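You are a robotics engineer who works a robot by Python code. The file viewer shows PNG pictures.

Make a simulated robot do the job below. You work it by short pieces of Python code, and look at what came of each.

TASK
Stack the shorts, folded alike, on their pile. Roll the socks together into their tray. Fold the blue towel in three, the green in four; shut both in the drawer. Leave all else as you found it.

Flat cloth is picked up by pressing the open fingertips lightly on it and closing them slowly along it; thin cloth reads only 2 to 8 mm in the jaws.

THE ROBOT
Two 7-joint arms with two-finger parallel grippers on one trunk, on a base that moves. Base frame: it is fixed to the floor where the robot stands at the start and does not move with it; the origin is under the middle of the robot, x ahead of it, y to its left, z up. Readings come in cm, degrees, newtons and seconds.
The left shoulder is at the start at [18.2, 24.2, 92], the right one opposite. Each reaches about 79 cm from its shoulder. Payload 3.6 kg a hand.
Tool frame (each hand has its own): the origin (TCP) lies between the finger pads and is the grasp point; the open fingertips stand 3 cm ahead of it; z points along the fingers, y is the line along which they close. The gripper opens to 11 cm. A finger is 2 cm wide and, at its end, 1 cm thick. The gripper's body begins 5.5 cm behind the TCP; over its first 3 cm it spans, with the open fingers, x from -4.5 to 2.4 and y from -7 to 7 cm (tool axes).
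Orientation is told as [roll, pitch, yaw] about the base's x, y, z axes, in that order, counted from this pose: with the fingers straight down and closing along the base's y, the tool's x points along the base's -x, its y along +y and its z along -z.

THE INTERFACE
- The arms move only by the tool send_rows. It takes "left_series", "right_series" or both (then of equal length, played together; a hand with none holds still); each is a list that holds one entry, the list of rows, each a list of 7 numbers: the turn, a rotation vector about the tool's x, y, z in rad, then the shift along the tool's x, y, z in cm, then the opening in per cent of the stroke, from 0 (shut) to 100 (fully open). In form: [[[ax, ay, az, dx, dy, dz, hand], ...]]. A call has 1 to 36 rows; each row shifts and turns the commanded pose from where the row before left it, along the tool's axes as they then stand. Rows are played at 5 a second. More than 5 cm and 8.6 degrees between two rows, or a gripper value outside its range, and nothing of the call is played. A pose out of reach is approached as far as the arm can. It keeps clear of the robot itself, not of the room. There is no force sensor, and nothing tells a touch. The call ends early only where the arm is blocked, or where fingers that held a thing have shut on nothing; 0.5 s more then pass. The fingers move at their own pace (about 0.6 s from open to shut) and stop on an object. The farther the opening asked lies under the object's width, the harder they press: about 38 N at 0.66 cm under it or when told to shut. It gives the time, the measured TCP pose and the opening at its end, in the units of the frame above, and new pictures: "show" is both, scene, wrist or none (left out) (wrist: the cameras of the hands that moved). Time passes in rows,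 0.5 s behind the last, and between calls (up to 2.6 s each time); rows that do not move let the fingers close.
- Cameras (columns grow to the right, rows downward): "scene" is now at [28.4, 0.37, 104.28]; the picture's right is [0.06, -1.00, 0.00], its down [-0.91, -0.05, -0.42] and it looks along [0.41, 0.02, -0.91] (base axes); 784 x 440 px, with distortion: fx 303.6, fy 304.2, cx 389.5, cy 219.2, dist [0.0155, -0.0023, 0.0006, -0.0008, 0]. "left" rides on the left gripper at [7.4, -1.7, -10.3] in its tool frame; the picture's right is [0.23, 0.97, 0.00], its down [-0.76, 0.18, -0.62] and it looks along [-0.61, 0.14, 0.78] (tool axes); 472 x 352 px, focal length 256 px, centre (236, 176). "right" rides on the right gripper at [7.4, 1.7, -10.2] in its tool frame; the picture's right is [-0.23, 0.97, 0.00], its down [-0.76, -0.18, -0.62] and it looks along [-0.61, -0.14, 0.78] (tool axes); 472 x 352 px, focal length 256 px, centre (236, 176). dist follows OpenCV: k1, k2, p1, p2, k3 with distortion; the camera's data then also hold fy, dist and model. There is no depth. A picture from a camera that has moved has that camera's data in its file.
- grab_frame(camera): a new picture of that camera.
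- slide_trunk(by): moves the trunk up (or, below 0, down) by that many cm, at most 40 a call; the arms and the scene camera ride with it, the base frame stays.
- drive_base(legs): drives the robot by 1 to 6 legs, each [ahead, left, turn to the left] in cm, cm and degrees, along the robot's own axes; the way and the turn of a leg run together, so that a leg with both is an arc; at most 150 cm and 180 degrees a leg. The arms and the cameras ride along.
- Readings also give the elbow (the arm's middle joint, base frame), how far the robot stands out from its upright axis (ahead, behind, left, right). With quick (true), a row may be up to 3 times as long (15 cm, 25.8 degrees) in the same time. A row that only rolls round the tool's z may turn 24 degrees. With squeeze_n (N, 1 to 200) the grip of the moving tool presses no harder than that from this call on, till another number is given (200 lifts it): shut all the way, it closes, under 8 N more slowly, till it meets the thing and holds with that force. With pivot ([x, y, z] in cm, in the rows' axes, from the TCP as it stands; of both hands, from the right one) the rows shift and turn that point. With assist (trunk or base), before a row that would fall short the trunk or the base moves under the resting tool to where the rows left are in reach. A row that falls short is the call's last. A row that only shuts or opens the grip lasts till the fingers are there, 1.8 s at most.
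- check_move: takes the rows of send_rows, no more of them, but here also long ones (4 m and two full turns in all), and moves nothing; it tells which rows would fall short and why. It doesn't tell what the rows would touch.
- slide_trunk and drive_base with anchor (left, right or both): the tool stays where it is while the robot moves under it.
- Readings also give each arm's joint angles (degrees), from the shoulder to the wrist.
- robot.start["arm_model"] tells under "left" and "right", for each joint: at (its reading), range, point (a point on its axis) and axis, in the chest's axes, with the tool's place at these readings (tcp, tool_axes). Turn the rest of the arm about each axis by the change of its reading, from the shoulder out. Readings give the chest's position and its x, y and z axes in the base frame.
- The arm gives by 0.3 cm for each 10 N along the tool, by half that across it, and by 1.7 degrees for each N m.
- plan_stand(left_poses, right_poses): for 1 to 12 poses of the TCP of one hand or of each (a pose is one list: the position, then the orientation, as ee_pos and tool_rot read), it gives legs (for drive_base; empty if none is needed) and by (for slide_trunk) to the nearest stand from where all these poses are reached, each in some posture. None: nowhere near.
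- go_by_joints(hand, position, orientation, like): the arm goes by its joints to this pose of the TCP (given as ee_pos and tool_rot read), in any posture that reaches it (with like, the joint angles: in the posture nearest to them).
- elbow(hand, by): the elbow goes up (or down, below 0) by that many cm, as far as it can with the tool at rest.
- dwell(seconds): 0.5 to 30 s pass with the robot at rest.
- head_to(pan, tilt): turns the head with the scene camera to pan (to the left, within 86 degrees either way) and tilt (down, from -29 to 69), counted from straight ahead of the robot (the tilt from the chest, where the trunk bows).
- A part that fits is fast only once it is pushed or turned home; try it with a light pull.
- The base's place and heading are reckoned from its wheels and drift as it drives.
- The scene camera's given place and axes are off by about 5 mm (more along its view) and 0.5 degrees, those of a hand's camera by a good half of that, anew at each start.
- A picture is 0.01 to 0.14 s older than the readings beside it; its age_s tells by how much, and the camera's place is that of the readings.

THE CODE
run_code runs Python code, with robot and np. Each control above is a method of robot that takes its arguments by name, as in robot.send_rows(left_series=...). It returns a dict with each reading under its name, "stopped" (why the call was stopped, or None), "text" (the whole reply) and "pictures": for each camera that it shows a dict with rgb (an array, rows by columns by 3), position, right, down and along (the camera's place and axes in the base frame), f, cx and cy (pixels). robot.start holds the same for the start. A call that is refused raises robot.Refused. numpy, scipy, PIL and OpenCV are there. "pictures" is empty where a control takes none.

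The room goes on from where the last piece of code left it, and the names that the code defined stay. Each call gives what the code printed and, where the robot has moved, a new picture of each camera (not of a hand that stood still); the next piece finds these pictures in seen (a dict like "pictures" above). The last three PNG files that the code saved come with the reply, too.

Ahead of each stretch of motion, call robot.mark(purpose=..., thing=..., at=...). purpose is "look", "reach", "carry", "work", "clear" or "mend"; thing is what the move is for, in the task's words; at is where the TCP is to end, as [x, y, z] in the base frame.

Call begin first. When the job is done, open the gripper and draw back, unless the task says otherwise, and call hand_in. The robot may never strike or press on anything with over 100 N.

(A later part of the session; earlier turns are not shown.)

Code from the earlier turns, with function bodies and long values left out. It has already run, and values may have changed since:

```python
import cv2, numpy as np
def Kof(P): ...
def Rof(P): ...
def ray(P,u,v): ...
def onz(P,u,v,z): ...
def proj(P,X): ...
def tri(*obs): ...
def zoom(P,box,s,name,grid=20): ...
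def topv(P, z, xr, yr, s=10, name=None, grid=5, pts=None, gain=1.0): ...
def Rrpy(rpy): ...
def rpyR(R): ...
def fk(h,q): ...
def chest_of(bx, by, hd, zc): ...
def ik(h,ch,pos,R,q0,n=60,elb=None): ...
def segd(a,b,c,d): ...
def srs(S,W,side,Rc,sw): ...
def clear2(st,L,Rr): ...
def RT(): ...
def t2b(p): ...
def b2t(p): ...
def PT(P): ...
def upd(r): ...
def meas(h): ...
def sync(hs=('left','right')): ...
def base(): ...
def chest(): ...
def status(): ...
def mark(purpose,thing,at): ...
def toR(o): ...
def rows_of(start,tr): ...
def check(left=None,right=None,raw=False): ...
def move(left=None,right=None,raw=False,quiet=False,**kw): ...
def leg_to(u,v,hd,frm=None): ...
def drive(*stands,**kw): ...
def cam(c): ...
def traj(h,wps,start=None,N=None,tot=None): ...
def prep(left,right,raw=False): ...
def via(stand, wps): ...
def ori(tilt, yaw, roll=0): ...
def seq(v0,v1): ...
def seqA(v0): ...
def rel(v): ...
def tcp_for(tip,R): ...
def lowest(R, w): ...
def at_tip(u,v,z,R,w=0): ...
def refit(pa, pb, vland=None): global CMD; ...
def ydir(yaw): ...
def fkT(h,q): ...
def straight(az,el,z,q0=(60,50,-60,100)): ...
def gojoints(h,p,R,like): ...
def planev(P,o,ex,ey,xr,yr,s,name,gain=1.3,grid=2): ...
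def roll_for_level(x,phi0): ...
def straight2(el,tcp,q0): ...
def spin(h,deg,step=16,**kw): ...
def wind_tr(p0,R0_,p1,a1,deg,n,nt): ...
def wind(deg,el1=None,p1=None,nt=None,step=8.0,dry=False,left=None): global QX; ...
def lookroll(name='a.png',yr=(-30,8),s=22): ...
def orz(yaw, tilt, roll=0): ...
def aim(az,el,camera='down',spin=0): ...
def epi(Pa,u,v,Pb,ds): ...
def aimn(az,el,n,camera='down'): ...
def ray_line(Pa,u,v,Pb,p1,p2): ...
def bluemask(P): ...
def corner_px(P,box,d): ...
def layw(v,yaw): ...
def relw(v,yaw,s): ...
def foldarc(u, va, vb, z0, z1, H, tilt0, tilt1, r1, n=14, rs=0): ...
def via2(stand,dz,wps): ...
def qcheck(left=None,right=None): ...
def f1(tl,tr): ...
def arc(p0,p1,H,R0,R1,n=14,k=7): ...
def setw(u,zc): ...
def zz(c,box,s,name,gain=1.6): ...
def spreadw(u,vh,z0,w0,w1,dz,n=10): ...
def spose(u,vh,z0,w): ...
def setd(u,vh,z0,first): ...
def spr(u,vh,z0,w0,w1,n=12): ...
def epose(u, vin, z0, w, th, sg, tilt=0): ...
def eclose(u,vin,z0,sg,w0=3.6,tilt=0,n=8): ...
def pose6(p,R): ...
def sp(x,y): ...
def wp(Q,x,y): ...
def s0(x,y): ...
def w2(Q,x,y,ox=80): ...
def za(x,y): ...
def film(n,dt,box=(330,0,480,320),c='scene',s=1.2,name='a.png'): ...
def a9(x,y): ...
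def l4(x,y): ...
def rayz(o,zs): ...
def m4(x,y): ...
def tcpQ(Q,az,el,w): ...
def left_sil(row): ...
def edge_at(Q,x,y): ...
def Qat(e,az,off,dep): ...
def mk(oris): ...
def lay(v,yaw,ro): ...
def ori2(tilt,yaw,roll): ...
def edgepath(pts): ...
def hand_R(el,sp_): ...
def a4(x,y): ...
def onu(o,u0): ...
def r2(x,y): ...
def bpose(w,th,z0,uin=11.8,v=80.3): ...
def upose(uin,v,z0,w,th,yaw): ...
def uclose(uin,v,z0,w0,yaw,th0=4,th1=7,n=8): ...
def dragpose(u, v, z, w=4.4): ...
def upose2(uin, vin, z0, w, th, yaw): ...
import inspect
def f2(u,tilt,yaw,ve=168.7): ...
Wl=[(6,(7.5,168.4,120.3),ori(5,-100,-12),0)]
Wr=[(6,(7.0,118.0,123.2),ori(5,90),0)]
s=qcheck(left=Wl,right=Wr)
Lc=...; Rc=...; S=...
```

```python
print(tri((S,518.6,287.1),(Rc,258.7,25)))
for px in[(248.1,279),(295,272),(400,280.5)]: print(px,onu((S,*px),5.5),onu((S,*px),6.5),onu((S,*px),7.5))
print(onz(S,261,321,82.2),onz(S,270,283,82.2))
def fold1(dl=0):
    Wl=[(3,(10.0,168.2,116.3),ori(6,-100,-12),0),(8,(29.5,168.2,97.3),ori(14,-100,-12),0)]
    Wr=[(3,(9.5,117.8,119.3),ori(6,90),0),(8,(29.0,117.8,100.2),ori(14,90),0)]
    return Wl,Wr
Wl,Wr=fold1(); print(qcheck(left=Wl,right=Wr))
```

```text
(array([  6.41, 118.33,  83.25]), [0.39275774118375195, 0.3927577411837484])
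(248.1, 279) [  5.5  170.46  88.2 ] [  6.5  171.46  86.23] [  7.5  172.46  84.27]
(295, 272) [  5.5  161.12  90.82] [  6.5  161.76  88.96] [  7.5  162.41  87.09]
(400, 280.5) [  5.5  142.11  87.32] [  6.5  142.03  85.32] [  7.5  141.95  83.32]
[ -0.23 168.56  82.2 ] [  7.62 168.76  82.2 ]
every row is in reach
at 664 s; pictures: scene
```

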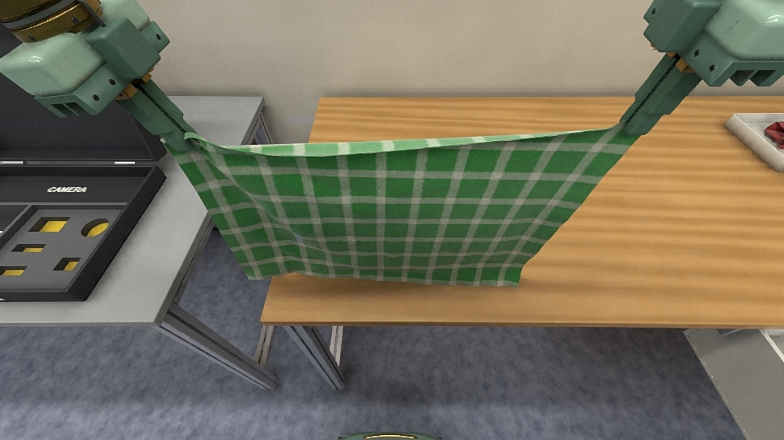

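```python
mark('work','green towel',(30,167.7,98.8))
Wl=[(3,(10.0,167.9,116.0),ori(6,-100,-12),0),(8,(29.8,167.7,98.8),ori(12,-100,-12),0)]
Wr=[(3,(9.6,117.5,120.0),ori(6,90),0),(8,(30.0,117.3,102.0),ori(12,90),0)]
s=qcheck(left=Wl,right=Wr); print(s)
if 'every row' in s:
    move(left=Wl,right=Wr)
    S=zz('scene',(160,100,620,360),2.6,'a.png',1.2)
    topv(S,82.3,(-5,45),(105,185),s=14,name='c.png',grid=5,gain=1.2)
```

```text
every row is in reach
t 667.1 stopped None base [-34.13 144.22  -0.37] chest z 125.39
  left [ 29.79 167.65  98.88] [ 13.8   -9.7  -99.97] grip 0.25 err [-0.01 -0.05  0.08] q [75.4, 29.8, -65.4, 59.6, 100.8, -92.2, -46.2]
  right [ 29.95 117.19 101.98] [-11.8    0.1   89.93] grip 0.25 err [-0.05 -0.11 -0.02] q [80.5, 29.7, -68.5, 59.8, 98.2, -102.1, -31.6]
at 667 s; pictures: scene, right, left, a.png, c.png
```

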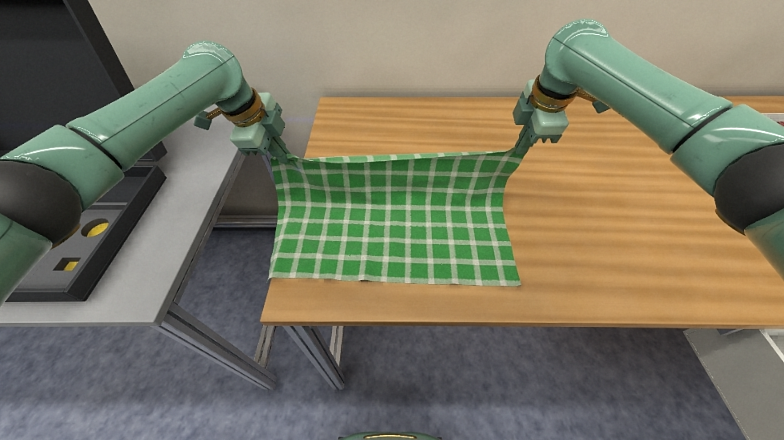

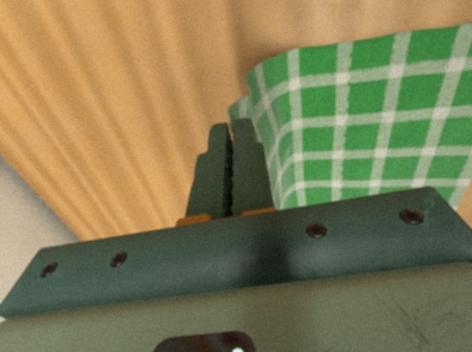

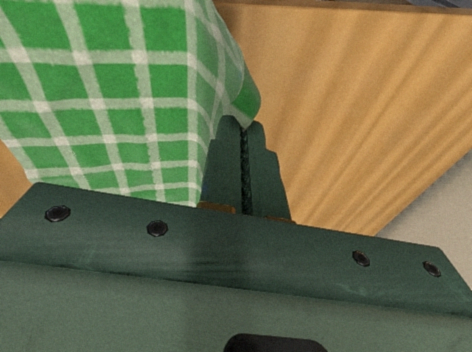

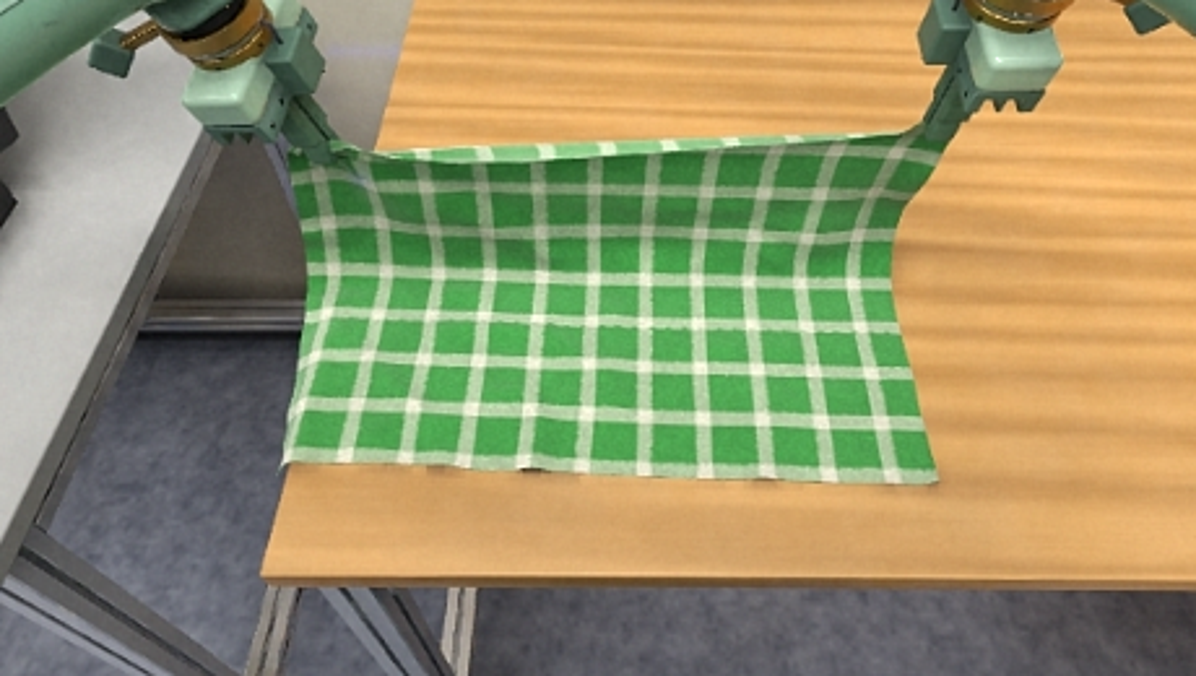

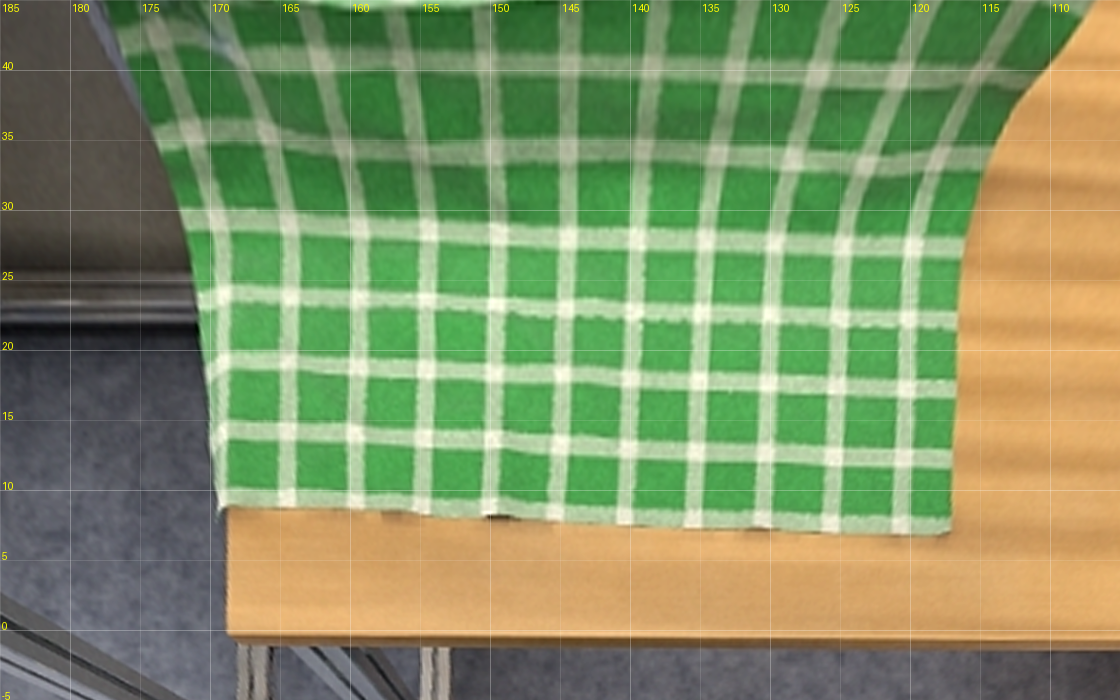

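```python
mark('work','green towel',(12.5,169.2,87))
Wl=[(4,(23.5,168.3,96.3),ori(12,-102,-12),0),(4,(16.5,168.9,90.5),ori(14,-107,-12),0),(3,(12.8,169.2,87.2),ori(16,-112,-12),0)]
Wr=[(4,(22.0,117.6,98.5),ori(13,90),0),(4,(12.8,117.9,91.3),ori(17,90),0),(3,(7.8,118.0,87.3),ori(20,90),0)]
s=qcheck(left=Wl,right=Wr); print(s)
if 'every row' in s:
    move(left=Wl,right=Wr)
    S=zz('scene',(200,150,580,350),3.2,'a.png',1.2)
    Rc=cam('right'); Lc=cam('left')
    topv(Rc,82.5,(0,30),(108,135),s=28,name='c.png',grid=5,gain=1.2)
    topv(Lc,82.5,(0,30),(150,177),s=28,name='b.png',grid=5,gain=1.2)
```

```text
every row is in reach
t 670.2 stopped None base [-34.13 144.22  -0.37] chest z 125.39
  left [ 12.74 169.13  87.33] [  19.4    -5.5  -111.37] grip 0.25 err [-0.06 -0.07  0.13] q [49.8, 54.4, -68.2, 104.5, 76.7, -71.4, -41.5]
  right [  7.72 118.08  87.44] [-20.1   -0.2   90.13] grip 0.25 err [-0.08  0.08  0.14] q [49.9, 58.1, -75.7, 118.2, 62.9, -82.6, -1.4]
at 670 s; pictures: scene, right, left, a.png, c.png, b.png
```

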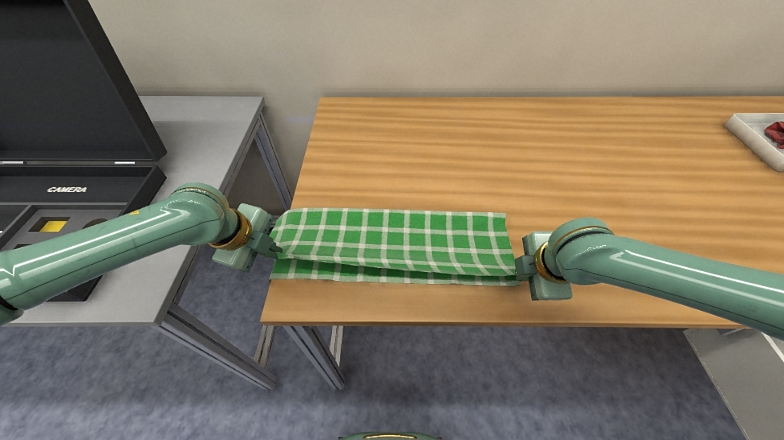

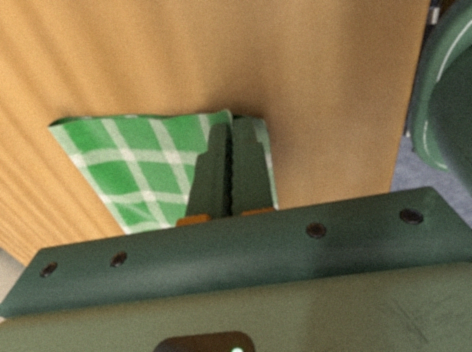

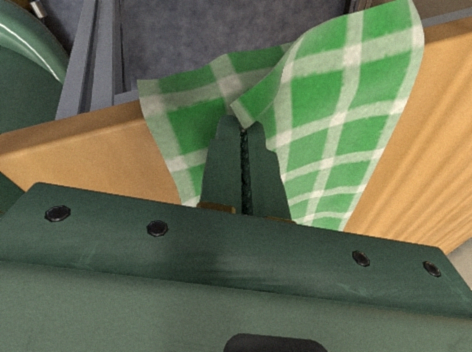

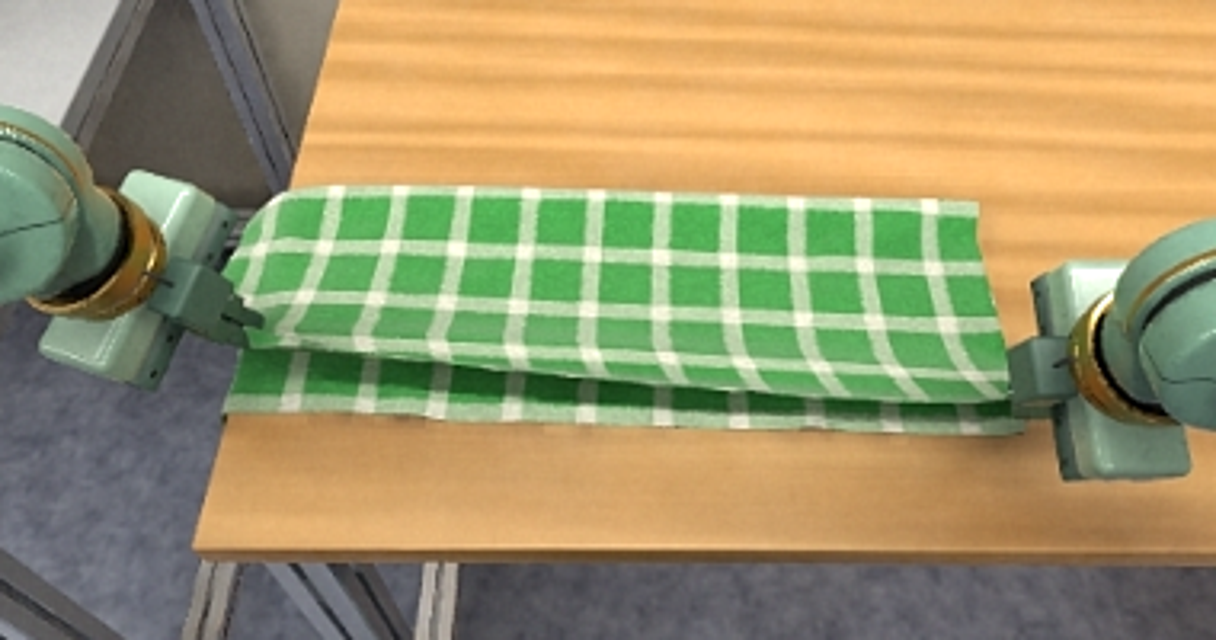

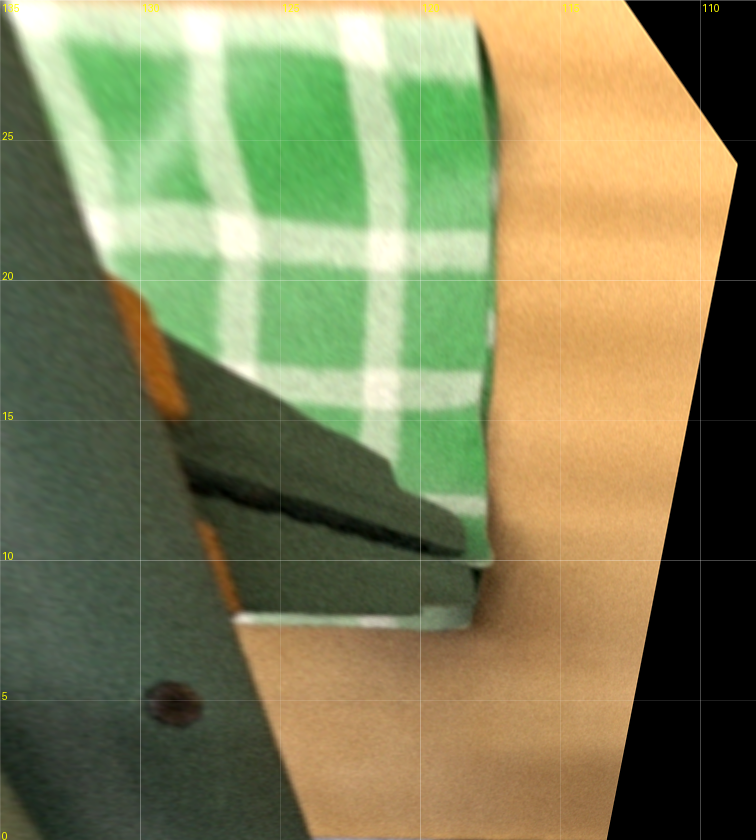

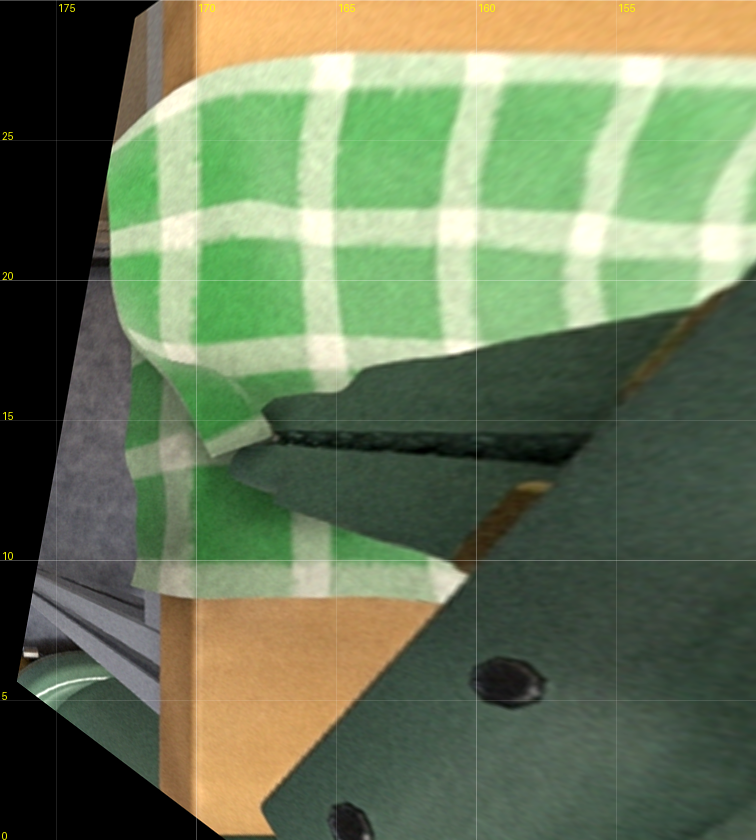

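```python
mark('clear','green towel',(5,168.5,97))
Rl=ori(18,-112,-12); Rr=ori(20,90)
Wl=[(2,(12.6,168.6,86.1),Rl,0),(3,(11.5,169.0,85.9),Rl,24),(3,(8.5,170,88.5),Rl,26),(4,(7,170.5,98),ori(12,-100,-15),30)]
Wr=[(2,(7.4,118.6,86.5),Rr,0),(3,(6.3,118.6,86.3),Rr,22),(3,(3.8,118.6,89),Rr,24),(4,(2,120,98),ori(18,78),30)]
s=qcheck(left=Wl,right=Wr); print(s)
if 'every row' in s:
    move(left=Wl,right=Wr)
    S=zz('scene',(200,150,580,350),3.2,'a.png',1.2)
    Rc=cam('right'); Lc=cam('left')
    topv(Rc,82.5,(0,32),(108,140),s=24,name='c.png',grid=5,gain=1.2)
    zz(Lc,(0,0,472,352),2.2,'b.png',1.3)
```

```text
every row is in reach
t 674.1 stopped None base [-34.13 144.22  -0.37] chest z 125.39
  left [  7.06 170.5   97.99] [  14.6   -12.5  -100.37] grip 3.28 err [ 0.06 -0.   -0.01] q [56.3, 68.4, -63.5, 123.6, 95.8, -82.6, -22.5]
  right [  2.04 119.92  98.03] [-17.8   -3.8   78.63] grip 3.31 err [ 0.04 -0.08  0.03] q [58.0, 63.7, -70.9, 139.5, 83.9, -104.7, 27.5]
at 674 s; pictures: scene, right, left, a.png, c.png, b.png
```

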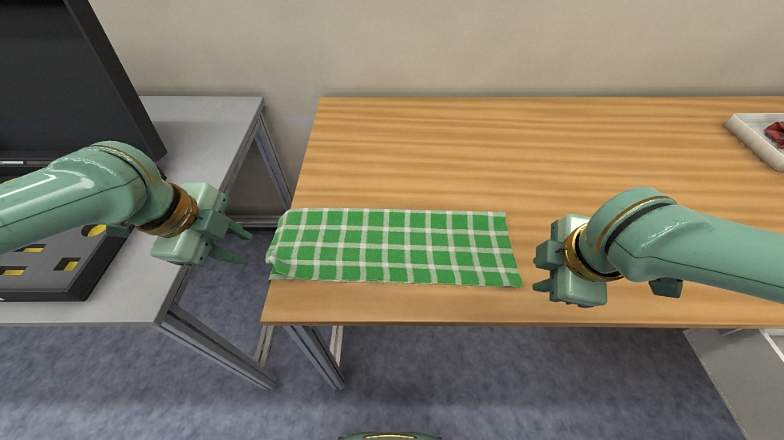

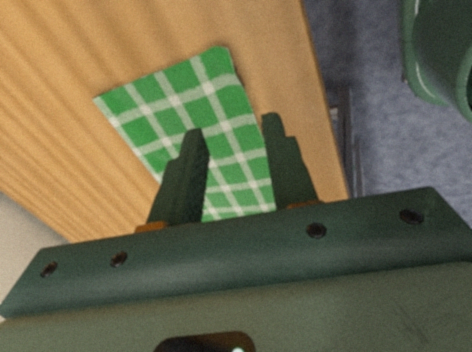

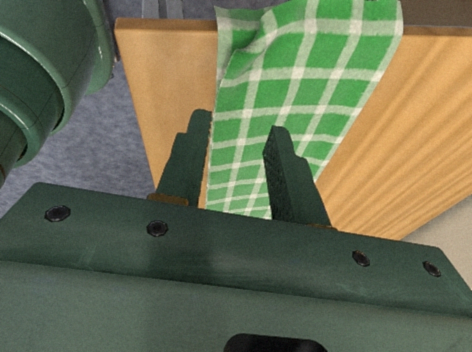

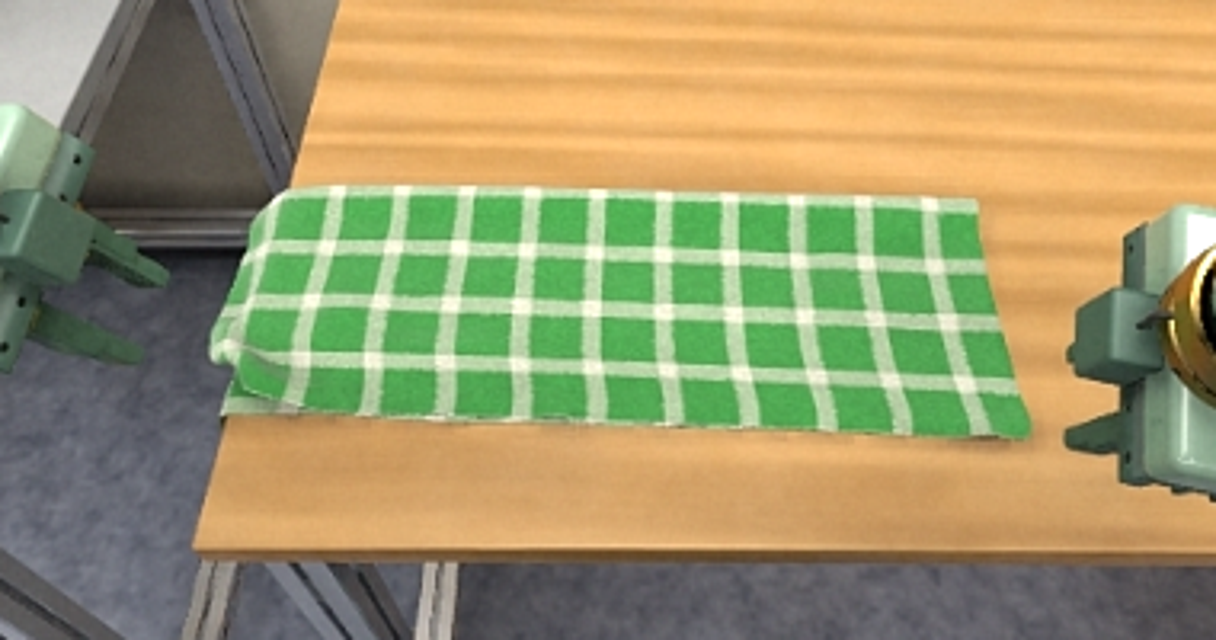

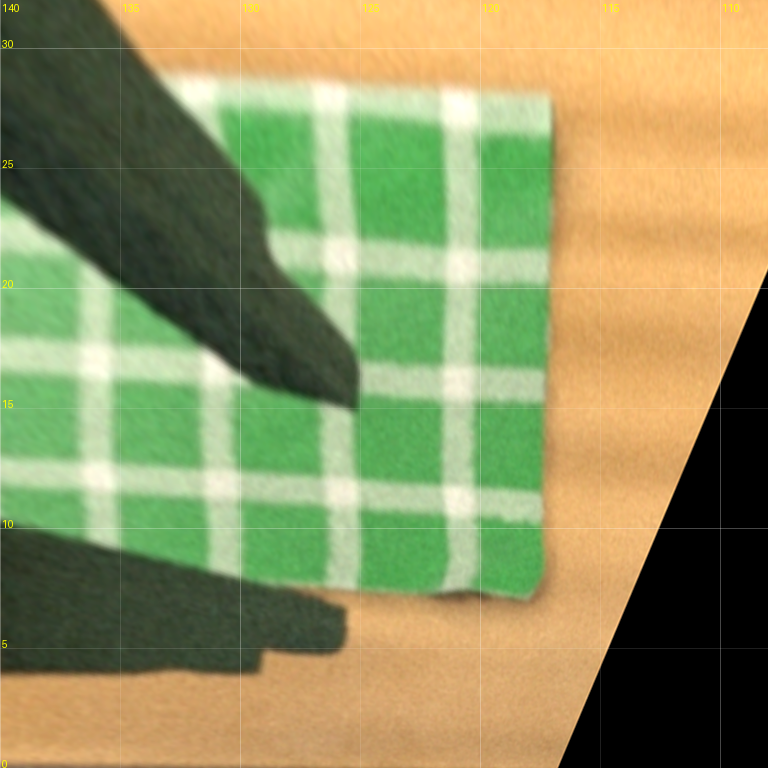

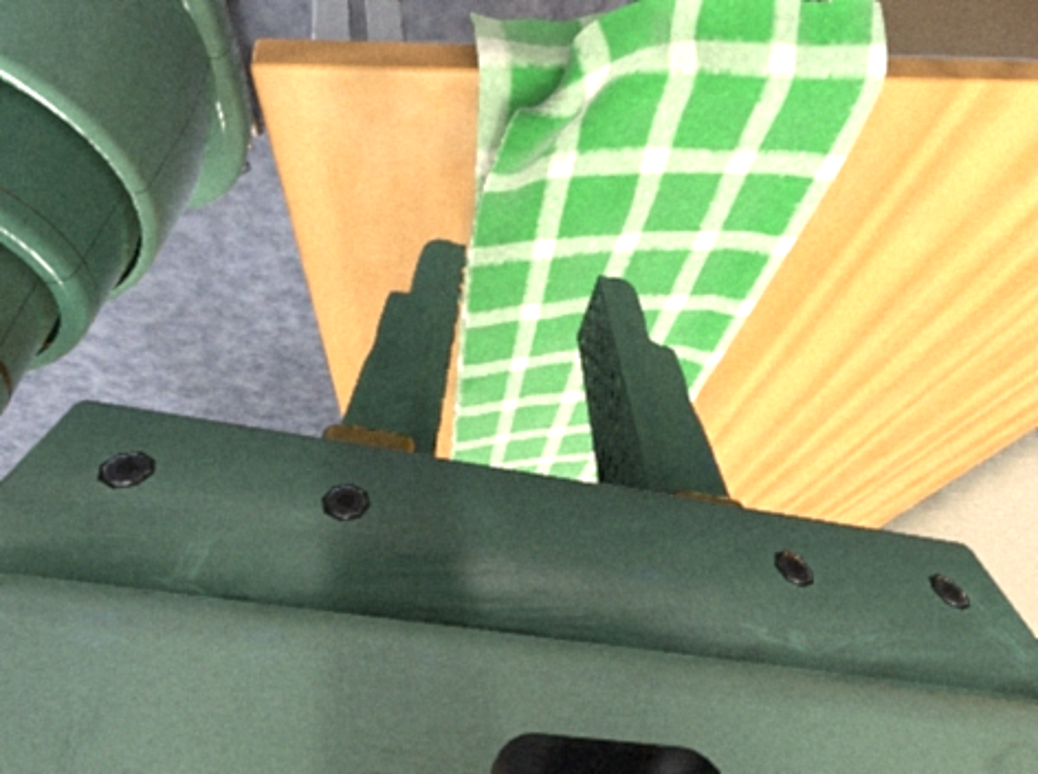

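```python
zz(Lc,(200,0,320,100),8,'b.png',1.1)
zz(S,(255,235,315,295),14,'a.png',1.3)
topv(Lc,82.2,(0,32),(150,178),s=26,name='c.png',grid=2,gain=1.1); print(Lc['position'])
```

```text
[  4.44 180.45 105.62]
at 674 s; pictures: b.png, a.png, c.png
```

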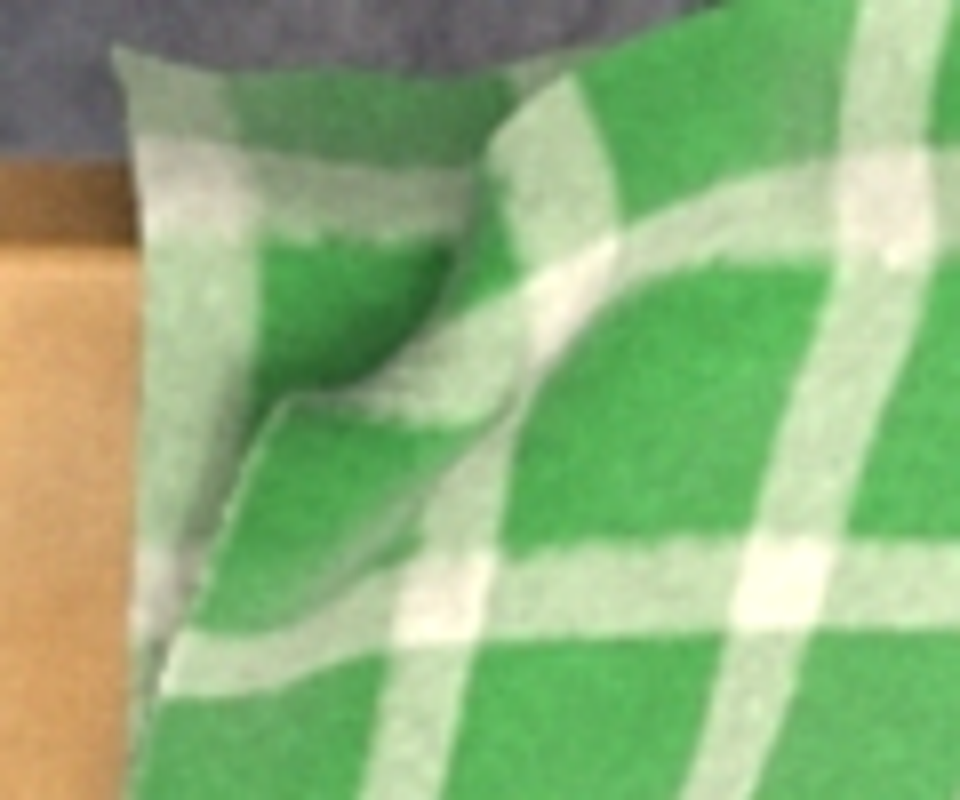

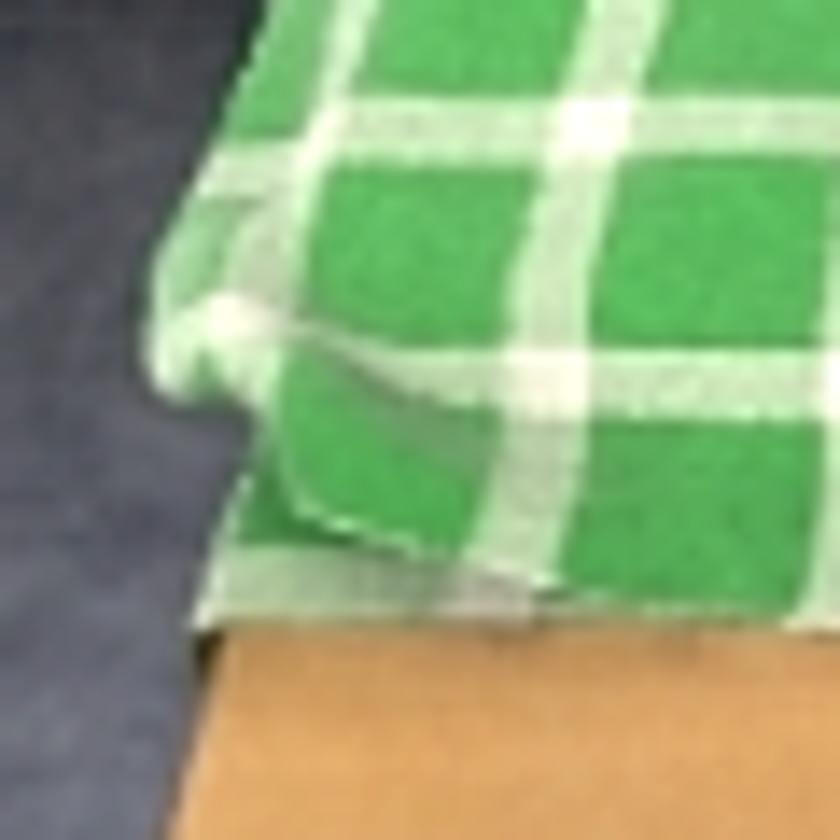

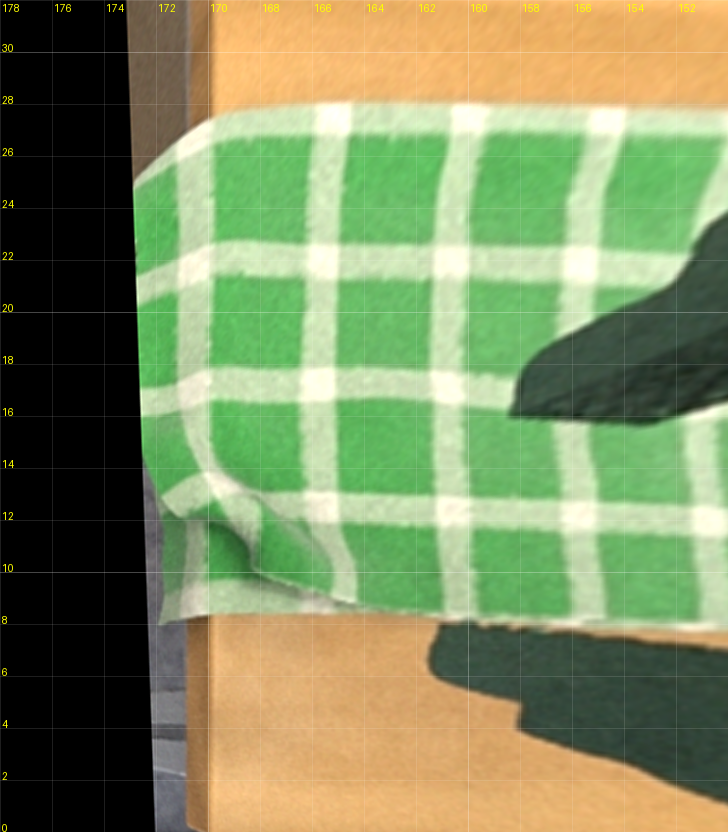

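```python
for nm,a,b in(('P1',(271.2,36.2),(271.6,257.7)),('P2',(266.2,13.1),(266.4,262.5)),('P3',(235.6,50),(276.2,271.4))): print(nm,tri((Lc,*a),(S,*b)))
print([l for l in robot.start['text'].split('\n') if 'stands' in l])
def tp(tip,R): return np.array(tip,float)-3*R[:,2]
def seq(u,tilt,L): return [(n,tp((u,v,z),ori(tilt,0,r)),ori(tilt,0,r),g) for n,v,z,r,g in L]
P1=[(8,176,86,-50,40),(3,171,81.5,-50,40),(2,170,82.5,-50,0),(3,168.5,93,-25,0),(3,163,105,0,0)]
P2=[(8,163,105,0,0),(4,149,95,0,0),(4,136,83.5,5,0)]
for st,tn,tf in[((-32,176,0),35,20),((-32,178,-8),30,15),((-32,174,5),35,22)]:
    print(st,tn,tf)
    for n in(3,5): print('   ',qcheck(left=via(st,seq(25.8,tf,P1)[:n]),right=via(st,seq(10.8,tn,P1)[:n]))[:330])
```

```text
P1 (array([ 13.35, 169.69,  82.57]), [0.04663649691708981, 0.04663649691710075])
P2 (array([ 12.92, 171.1 ,  81.3 ]), [0.03509973120405248, 0.035099731204054116])
P3 (array([ 10.28, 168.14,  82.08]), [0.05843766574371053, 0.05843766574373879])
['stands out: [56.0, 27.0, 57.0, 50.0]']
(-32, 176, 0) 35 20
    every row is in reach
    every row is in reach
(-32, 178, -8) 30 15
    every row is in reach
    every row is in reach
(-32, 174, 5) 35 22
    every row is in reach
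    every row is in reach
at 674 s; pictures: scene
```

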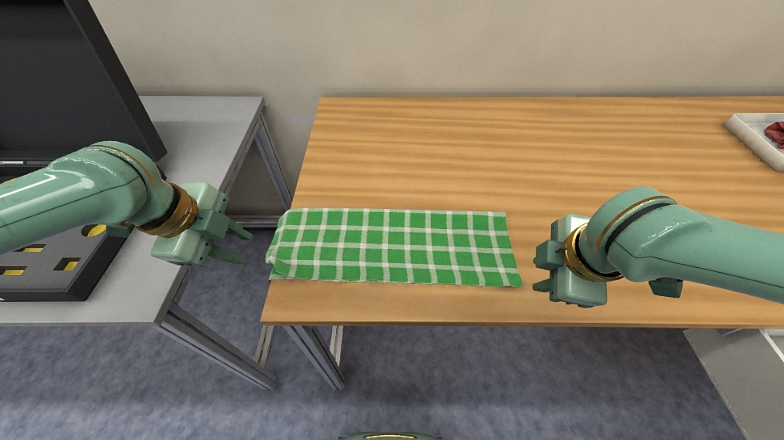

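```python
print(onz(S,87,301,82.2),onz(S,166,177,82.2),onz(S,160,322,82.2),onz(S,263,97,82.2))
c=onz(S,87,301,82.2); print('top',onu((S,66,291),c[0]))
for st,tn,tf in[((-32,148,0),35,20),((-32,146,0),30,18),((-30,143,0),30,15)]:
    for e in(5,15):
        P2=[(8,163,105,0,0),(4,149,95,e/2,0),(4,136,83.5,e,0)]
        print(st,e,qcheck(left=via(st,seq(25.8,tf,P2)),right=via(st,seq(10.8,tn,P2)))[:230])
P1b=P1[:4]+[(3,157,105,0,0)]
for st in[(-32,173,0),(-32,170,0),(-32,167,0)]:
    print(st,qcheck(left=via(st,seq(25.8,20,P1b)),right=via(st,seq(10.8,35,P1b)))[:330])
```

```text
[  4.04 203.57  82.2 ] [ 38.69 203.79  82.2 ] [ -0.26 187.48  82.2 ] [ 78.23 187.95  82.2 ]
top [  4.04 203.82  86.8 ]
(-32, 148, 0) 5 left hand would fall short: row 35, 36 (row 35: joint 2 at its end (1 is at the shoulder); short by 1.8 cm and 0.0 degrees
(-32, 148, 0) 15 left hand would fall short: row 33, 34, 35, 36 (row 33: joint 2 at its end (1 is at the shoulder); short by 0.8 cm and 0.0 degrees
(-32, 146, 0) 5 left hand would fall short: row 35, 36 (row 35: joint 2 at its end (1 is at the shoulder); short by 0.7 cm and 0.0 degrees
(-32, 146, 0) 15 left hand would fall short: row 34, 35, 36 (row 34: joint 2 at its end (1 is at the shoulder); short by 1.8 cm and 1.0 degrees
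(-30, 143, 0) 5 every row is in reach
(-30, 143, 0) 15 left hand would fall short: row 35, 36 (row 35: joint 2 at its end (1 is at the shoulder); short by 0.3 cm and 0.0 degrees
(-32, 173, 0) left hand would fall short: row 33 (row 33: joint 2 at its end (1 is at the shoulder); short by 1.7 cm and 2.0 degrees; no clear posture reaches the last pose from here; it does with the base 10.0 cm ahead and 0.0 to the left; it does with the tool turned by [-12.0, -9.0, -4.0] degrees about the base axes
(-32, 170, 0) right hand would fall short: row 14 (row 14: joint 2 at its end (1 is at the shoulder); short by 0.8 cm and 5.0 degrees
(-32, 167, 0) right hand would fall short: row 12, 13, 14, 15 (row 12: joint 2 at its end (1 is at the shoulder); short by 0.6 cm and 2.0 degrees
at 674 s; pictures: scene
```

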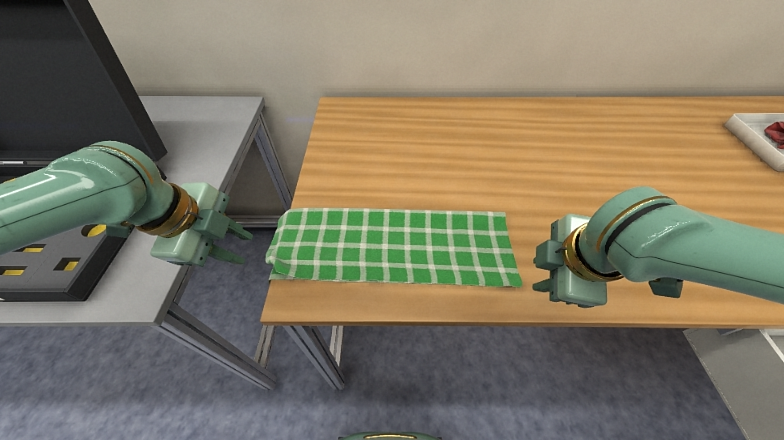

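```python
B1=(-32.5,175,0)
mark('reach','green towel',(9,178,91))
Wl=via(B1,seq(25.8,20,[(12,176,89.5,-50,42)])); Wr=via(B1,seq(11.5,32,[(12,176,89.5,-50,42)]))
s=qcheck(left=Wl,right=Wr); print(s)
if 'every row' in s:
    move(left=Wl,right=Wr)
    drive(B1)
    S=zz('scene',(200,100,620,380),2.8,'a.png',1.2)
    Rc=zz('right',(0,0,472,352),2.2,'b.png',1.2); Lc=zz('left',(0,0,472,352),2.2,'c.png',1.2)
```

```text
every row is in reach
t 677.4 stopped None base [-34.13 144.22  -0.37] chest z 125.38
  left [ 23.25 146.93  91.25] [-51.7  -12.8   15.23] grip 4.5 err [ 0.08 -0.08 -0.06] q [53.3, 24.1, -62.9, 75.3, 91.4, -45.2, 50.0]
  right [  8.41 146.87  91.18] [-54.6  -20.    25.33] grip 4.5 err [ 0.11 -0.02  0.04] q [78.1, -21.8, -120.9, 67.3, 110.3, -144.2, 139.4]
t 680.1 stopped None base [-32.86 174.68   0.43] chest z 125.38
  left [ 24.43 178.53  91.26] [-51.8  -12.9   15.93] grip 4.5 err [0. 0. 0.] q [53.3, 24.2, -62.9, 75.5, 91.3, -45.2, 50.0]
  right [  9.63 178.22  91.12] [-54.5  -20.    25.63] grip 4.5 err [0. 0. 0.] q [78.0, -21.9, -120.9, 67.2, 110.5, -144.1, 139.5]
at 680 s; pictures: scene, right, left, a.png, b.png, c.png
```

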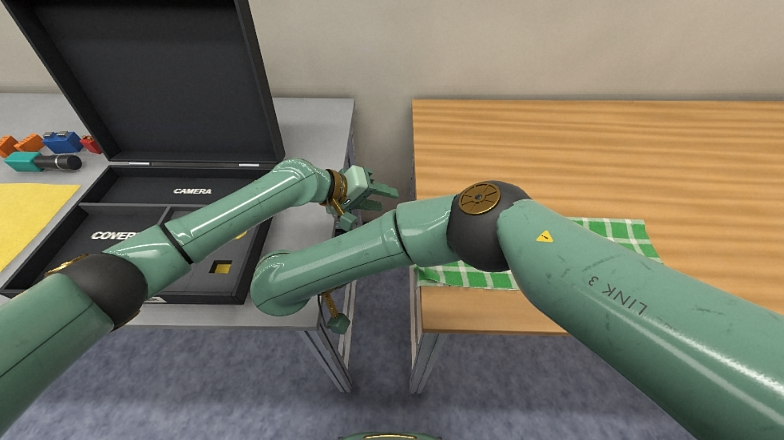

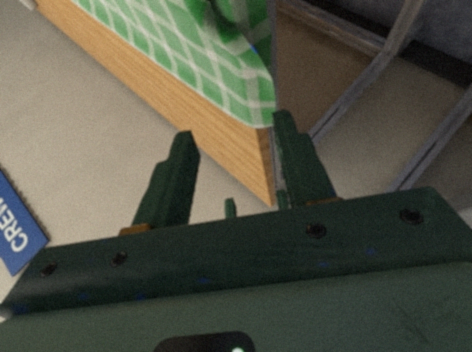

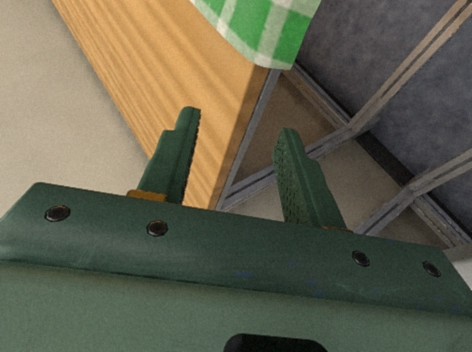

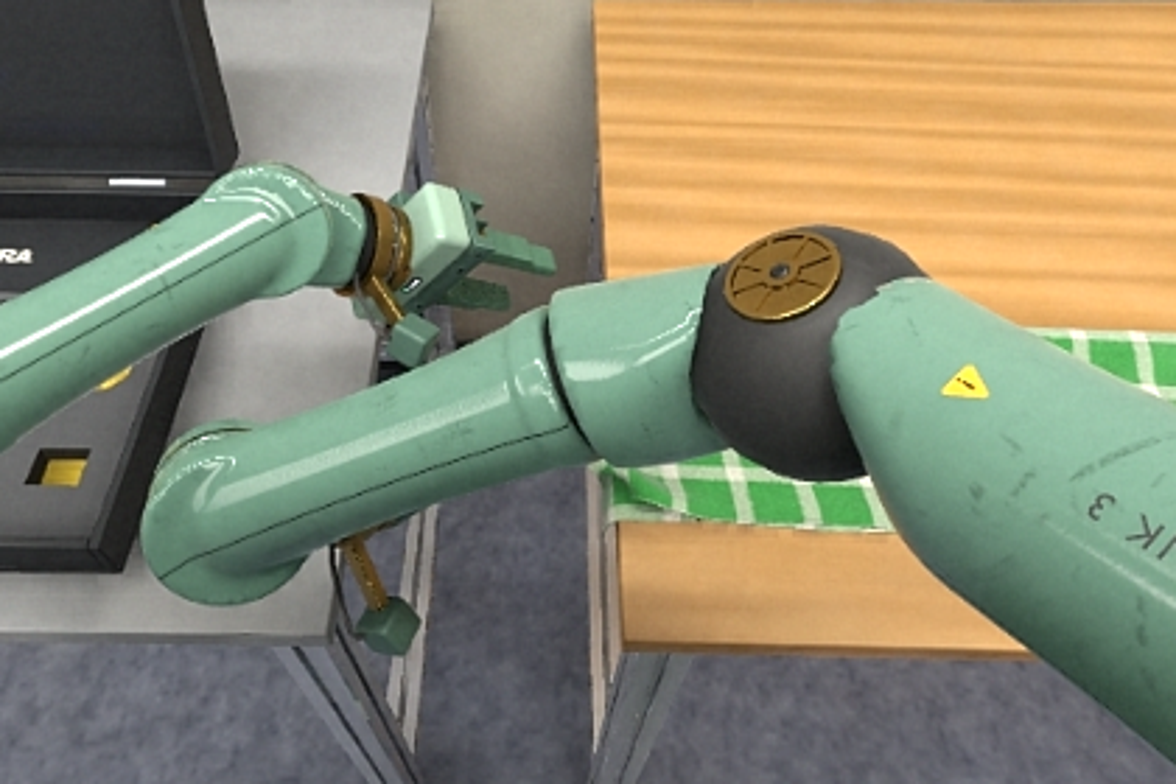

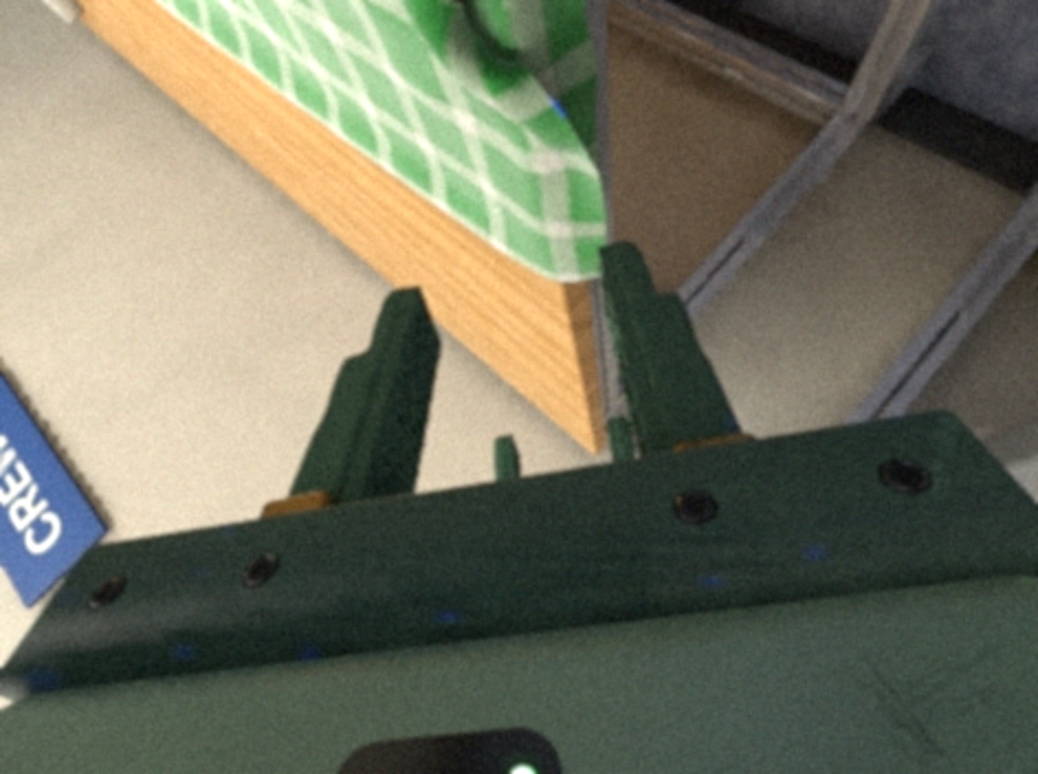

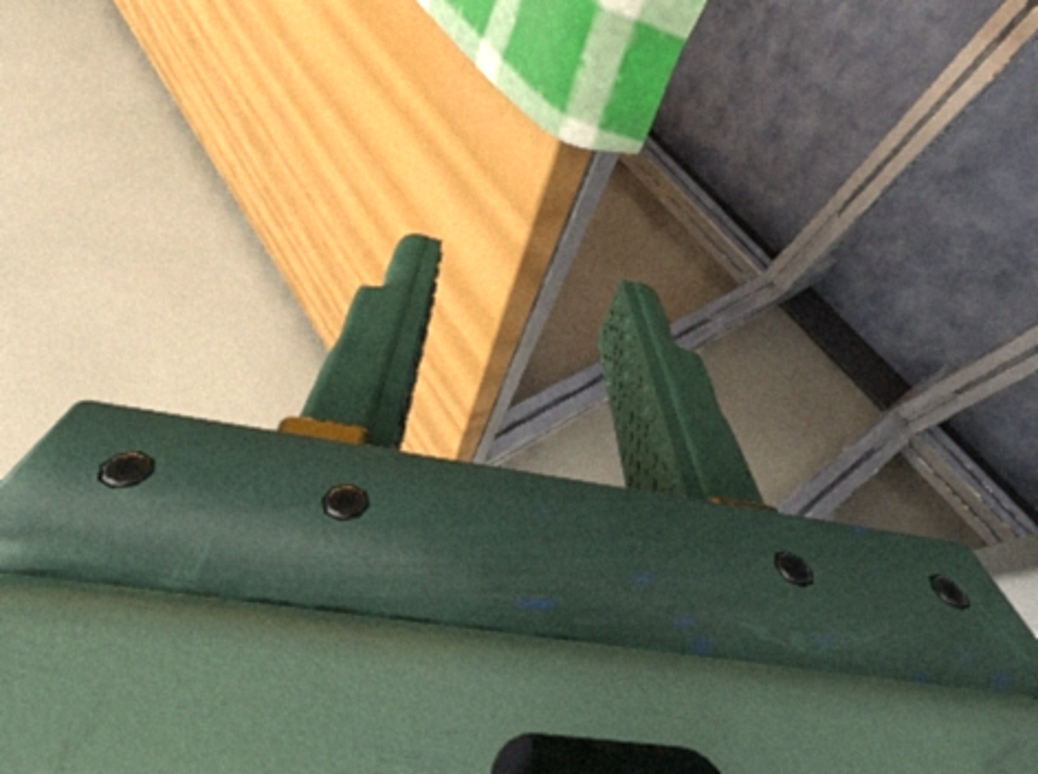

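```python
print(Lc['position'],Rc['position'])
for px in[(558,143),(510,295),(460,452)]: print('L top',onz(Lc,px[0]/2.2,px[1]/2.2,82.1))
for px in[(565,285),(581,368),(596,452)]: print('R top',onz(Rc,px[0]/2.2,px[1]/2.2,82.3))
for px in[(412,99),(415,190),(422,331),(560,334)]: print('S',onz(S,*px,82.2))
for u in(27.3,27.8,28.3): print('far tip',u,onu((Lc,640/2.2,152/2.2),u),'side bottom',onu((Lc,592/2.2,152/2.2),u))
zz(Rc,(170,0,310,140),7,'b.png',1.6); zz(S,(400,250,470,300),12,'a.png',1.3); zz(Lc,(180,0,340,100),6,'c.png',1.0);
```

```text
[ 13.86 182.92  97.08] [ -2.04 183.06  92.9 ]
L top [ 27.3  169.68  82.1 ]
L top [ 36.63 169.69  82.1 ]
L top [ 57.37 169.67  82.1 ]
R top [ 29.22 168.9   82.3 ]
R top [ 45.05 168.35  82.3 ]
R top [ 85.93 166.61  82.3 ]
S [ 78.43 168.29  82.2 ]
S [ 35.16 169.06  82.2 ]
S [ -0.92 169.28  82.2 ]
S [ -1.14 143.73  82.2 ]
far tip 27.3 [ 27.3  171.32  79.  ] side bottom [ 27.3  170.6   81.05]
far tip 27.8 [ 27.8  170.89  78.32] side bottom [ 27.8  170.14  80.45]
far tip 28.3 [ 28.3  170.45  77.65] side bottom [ 28.3  169.68  79.86]
at 680 s; pictures: b.png, a.png, c.png
```

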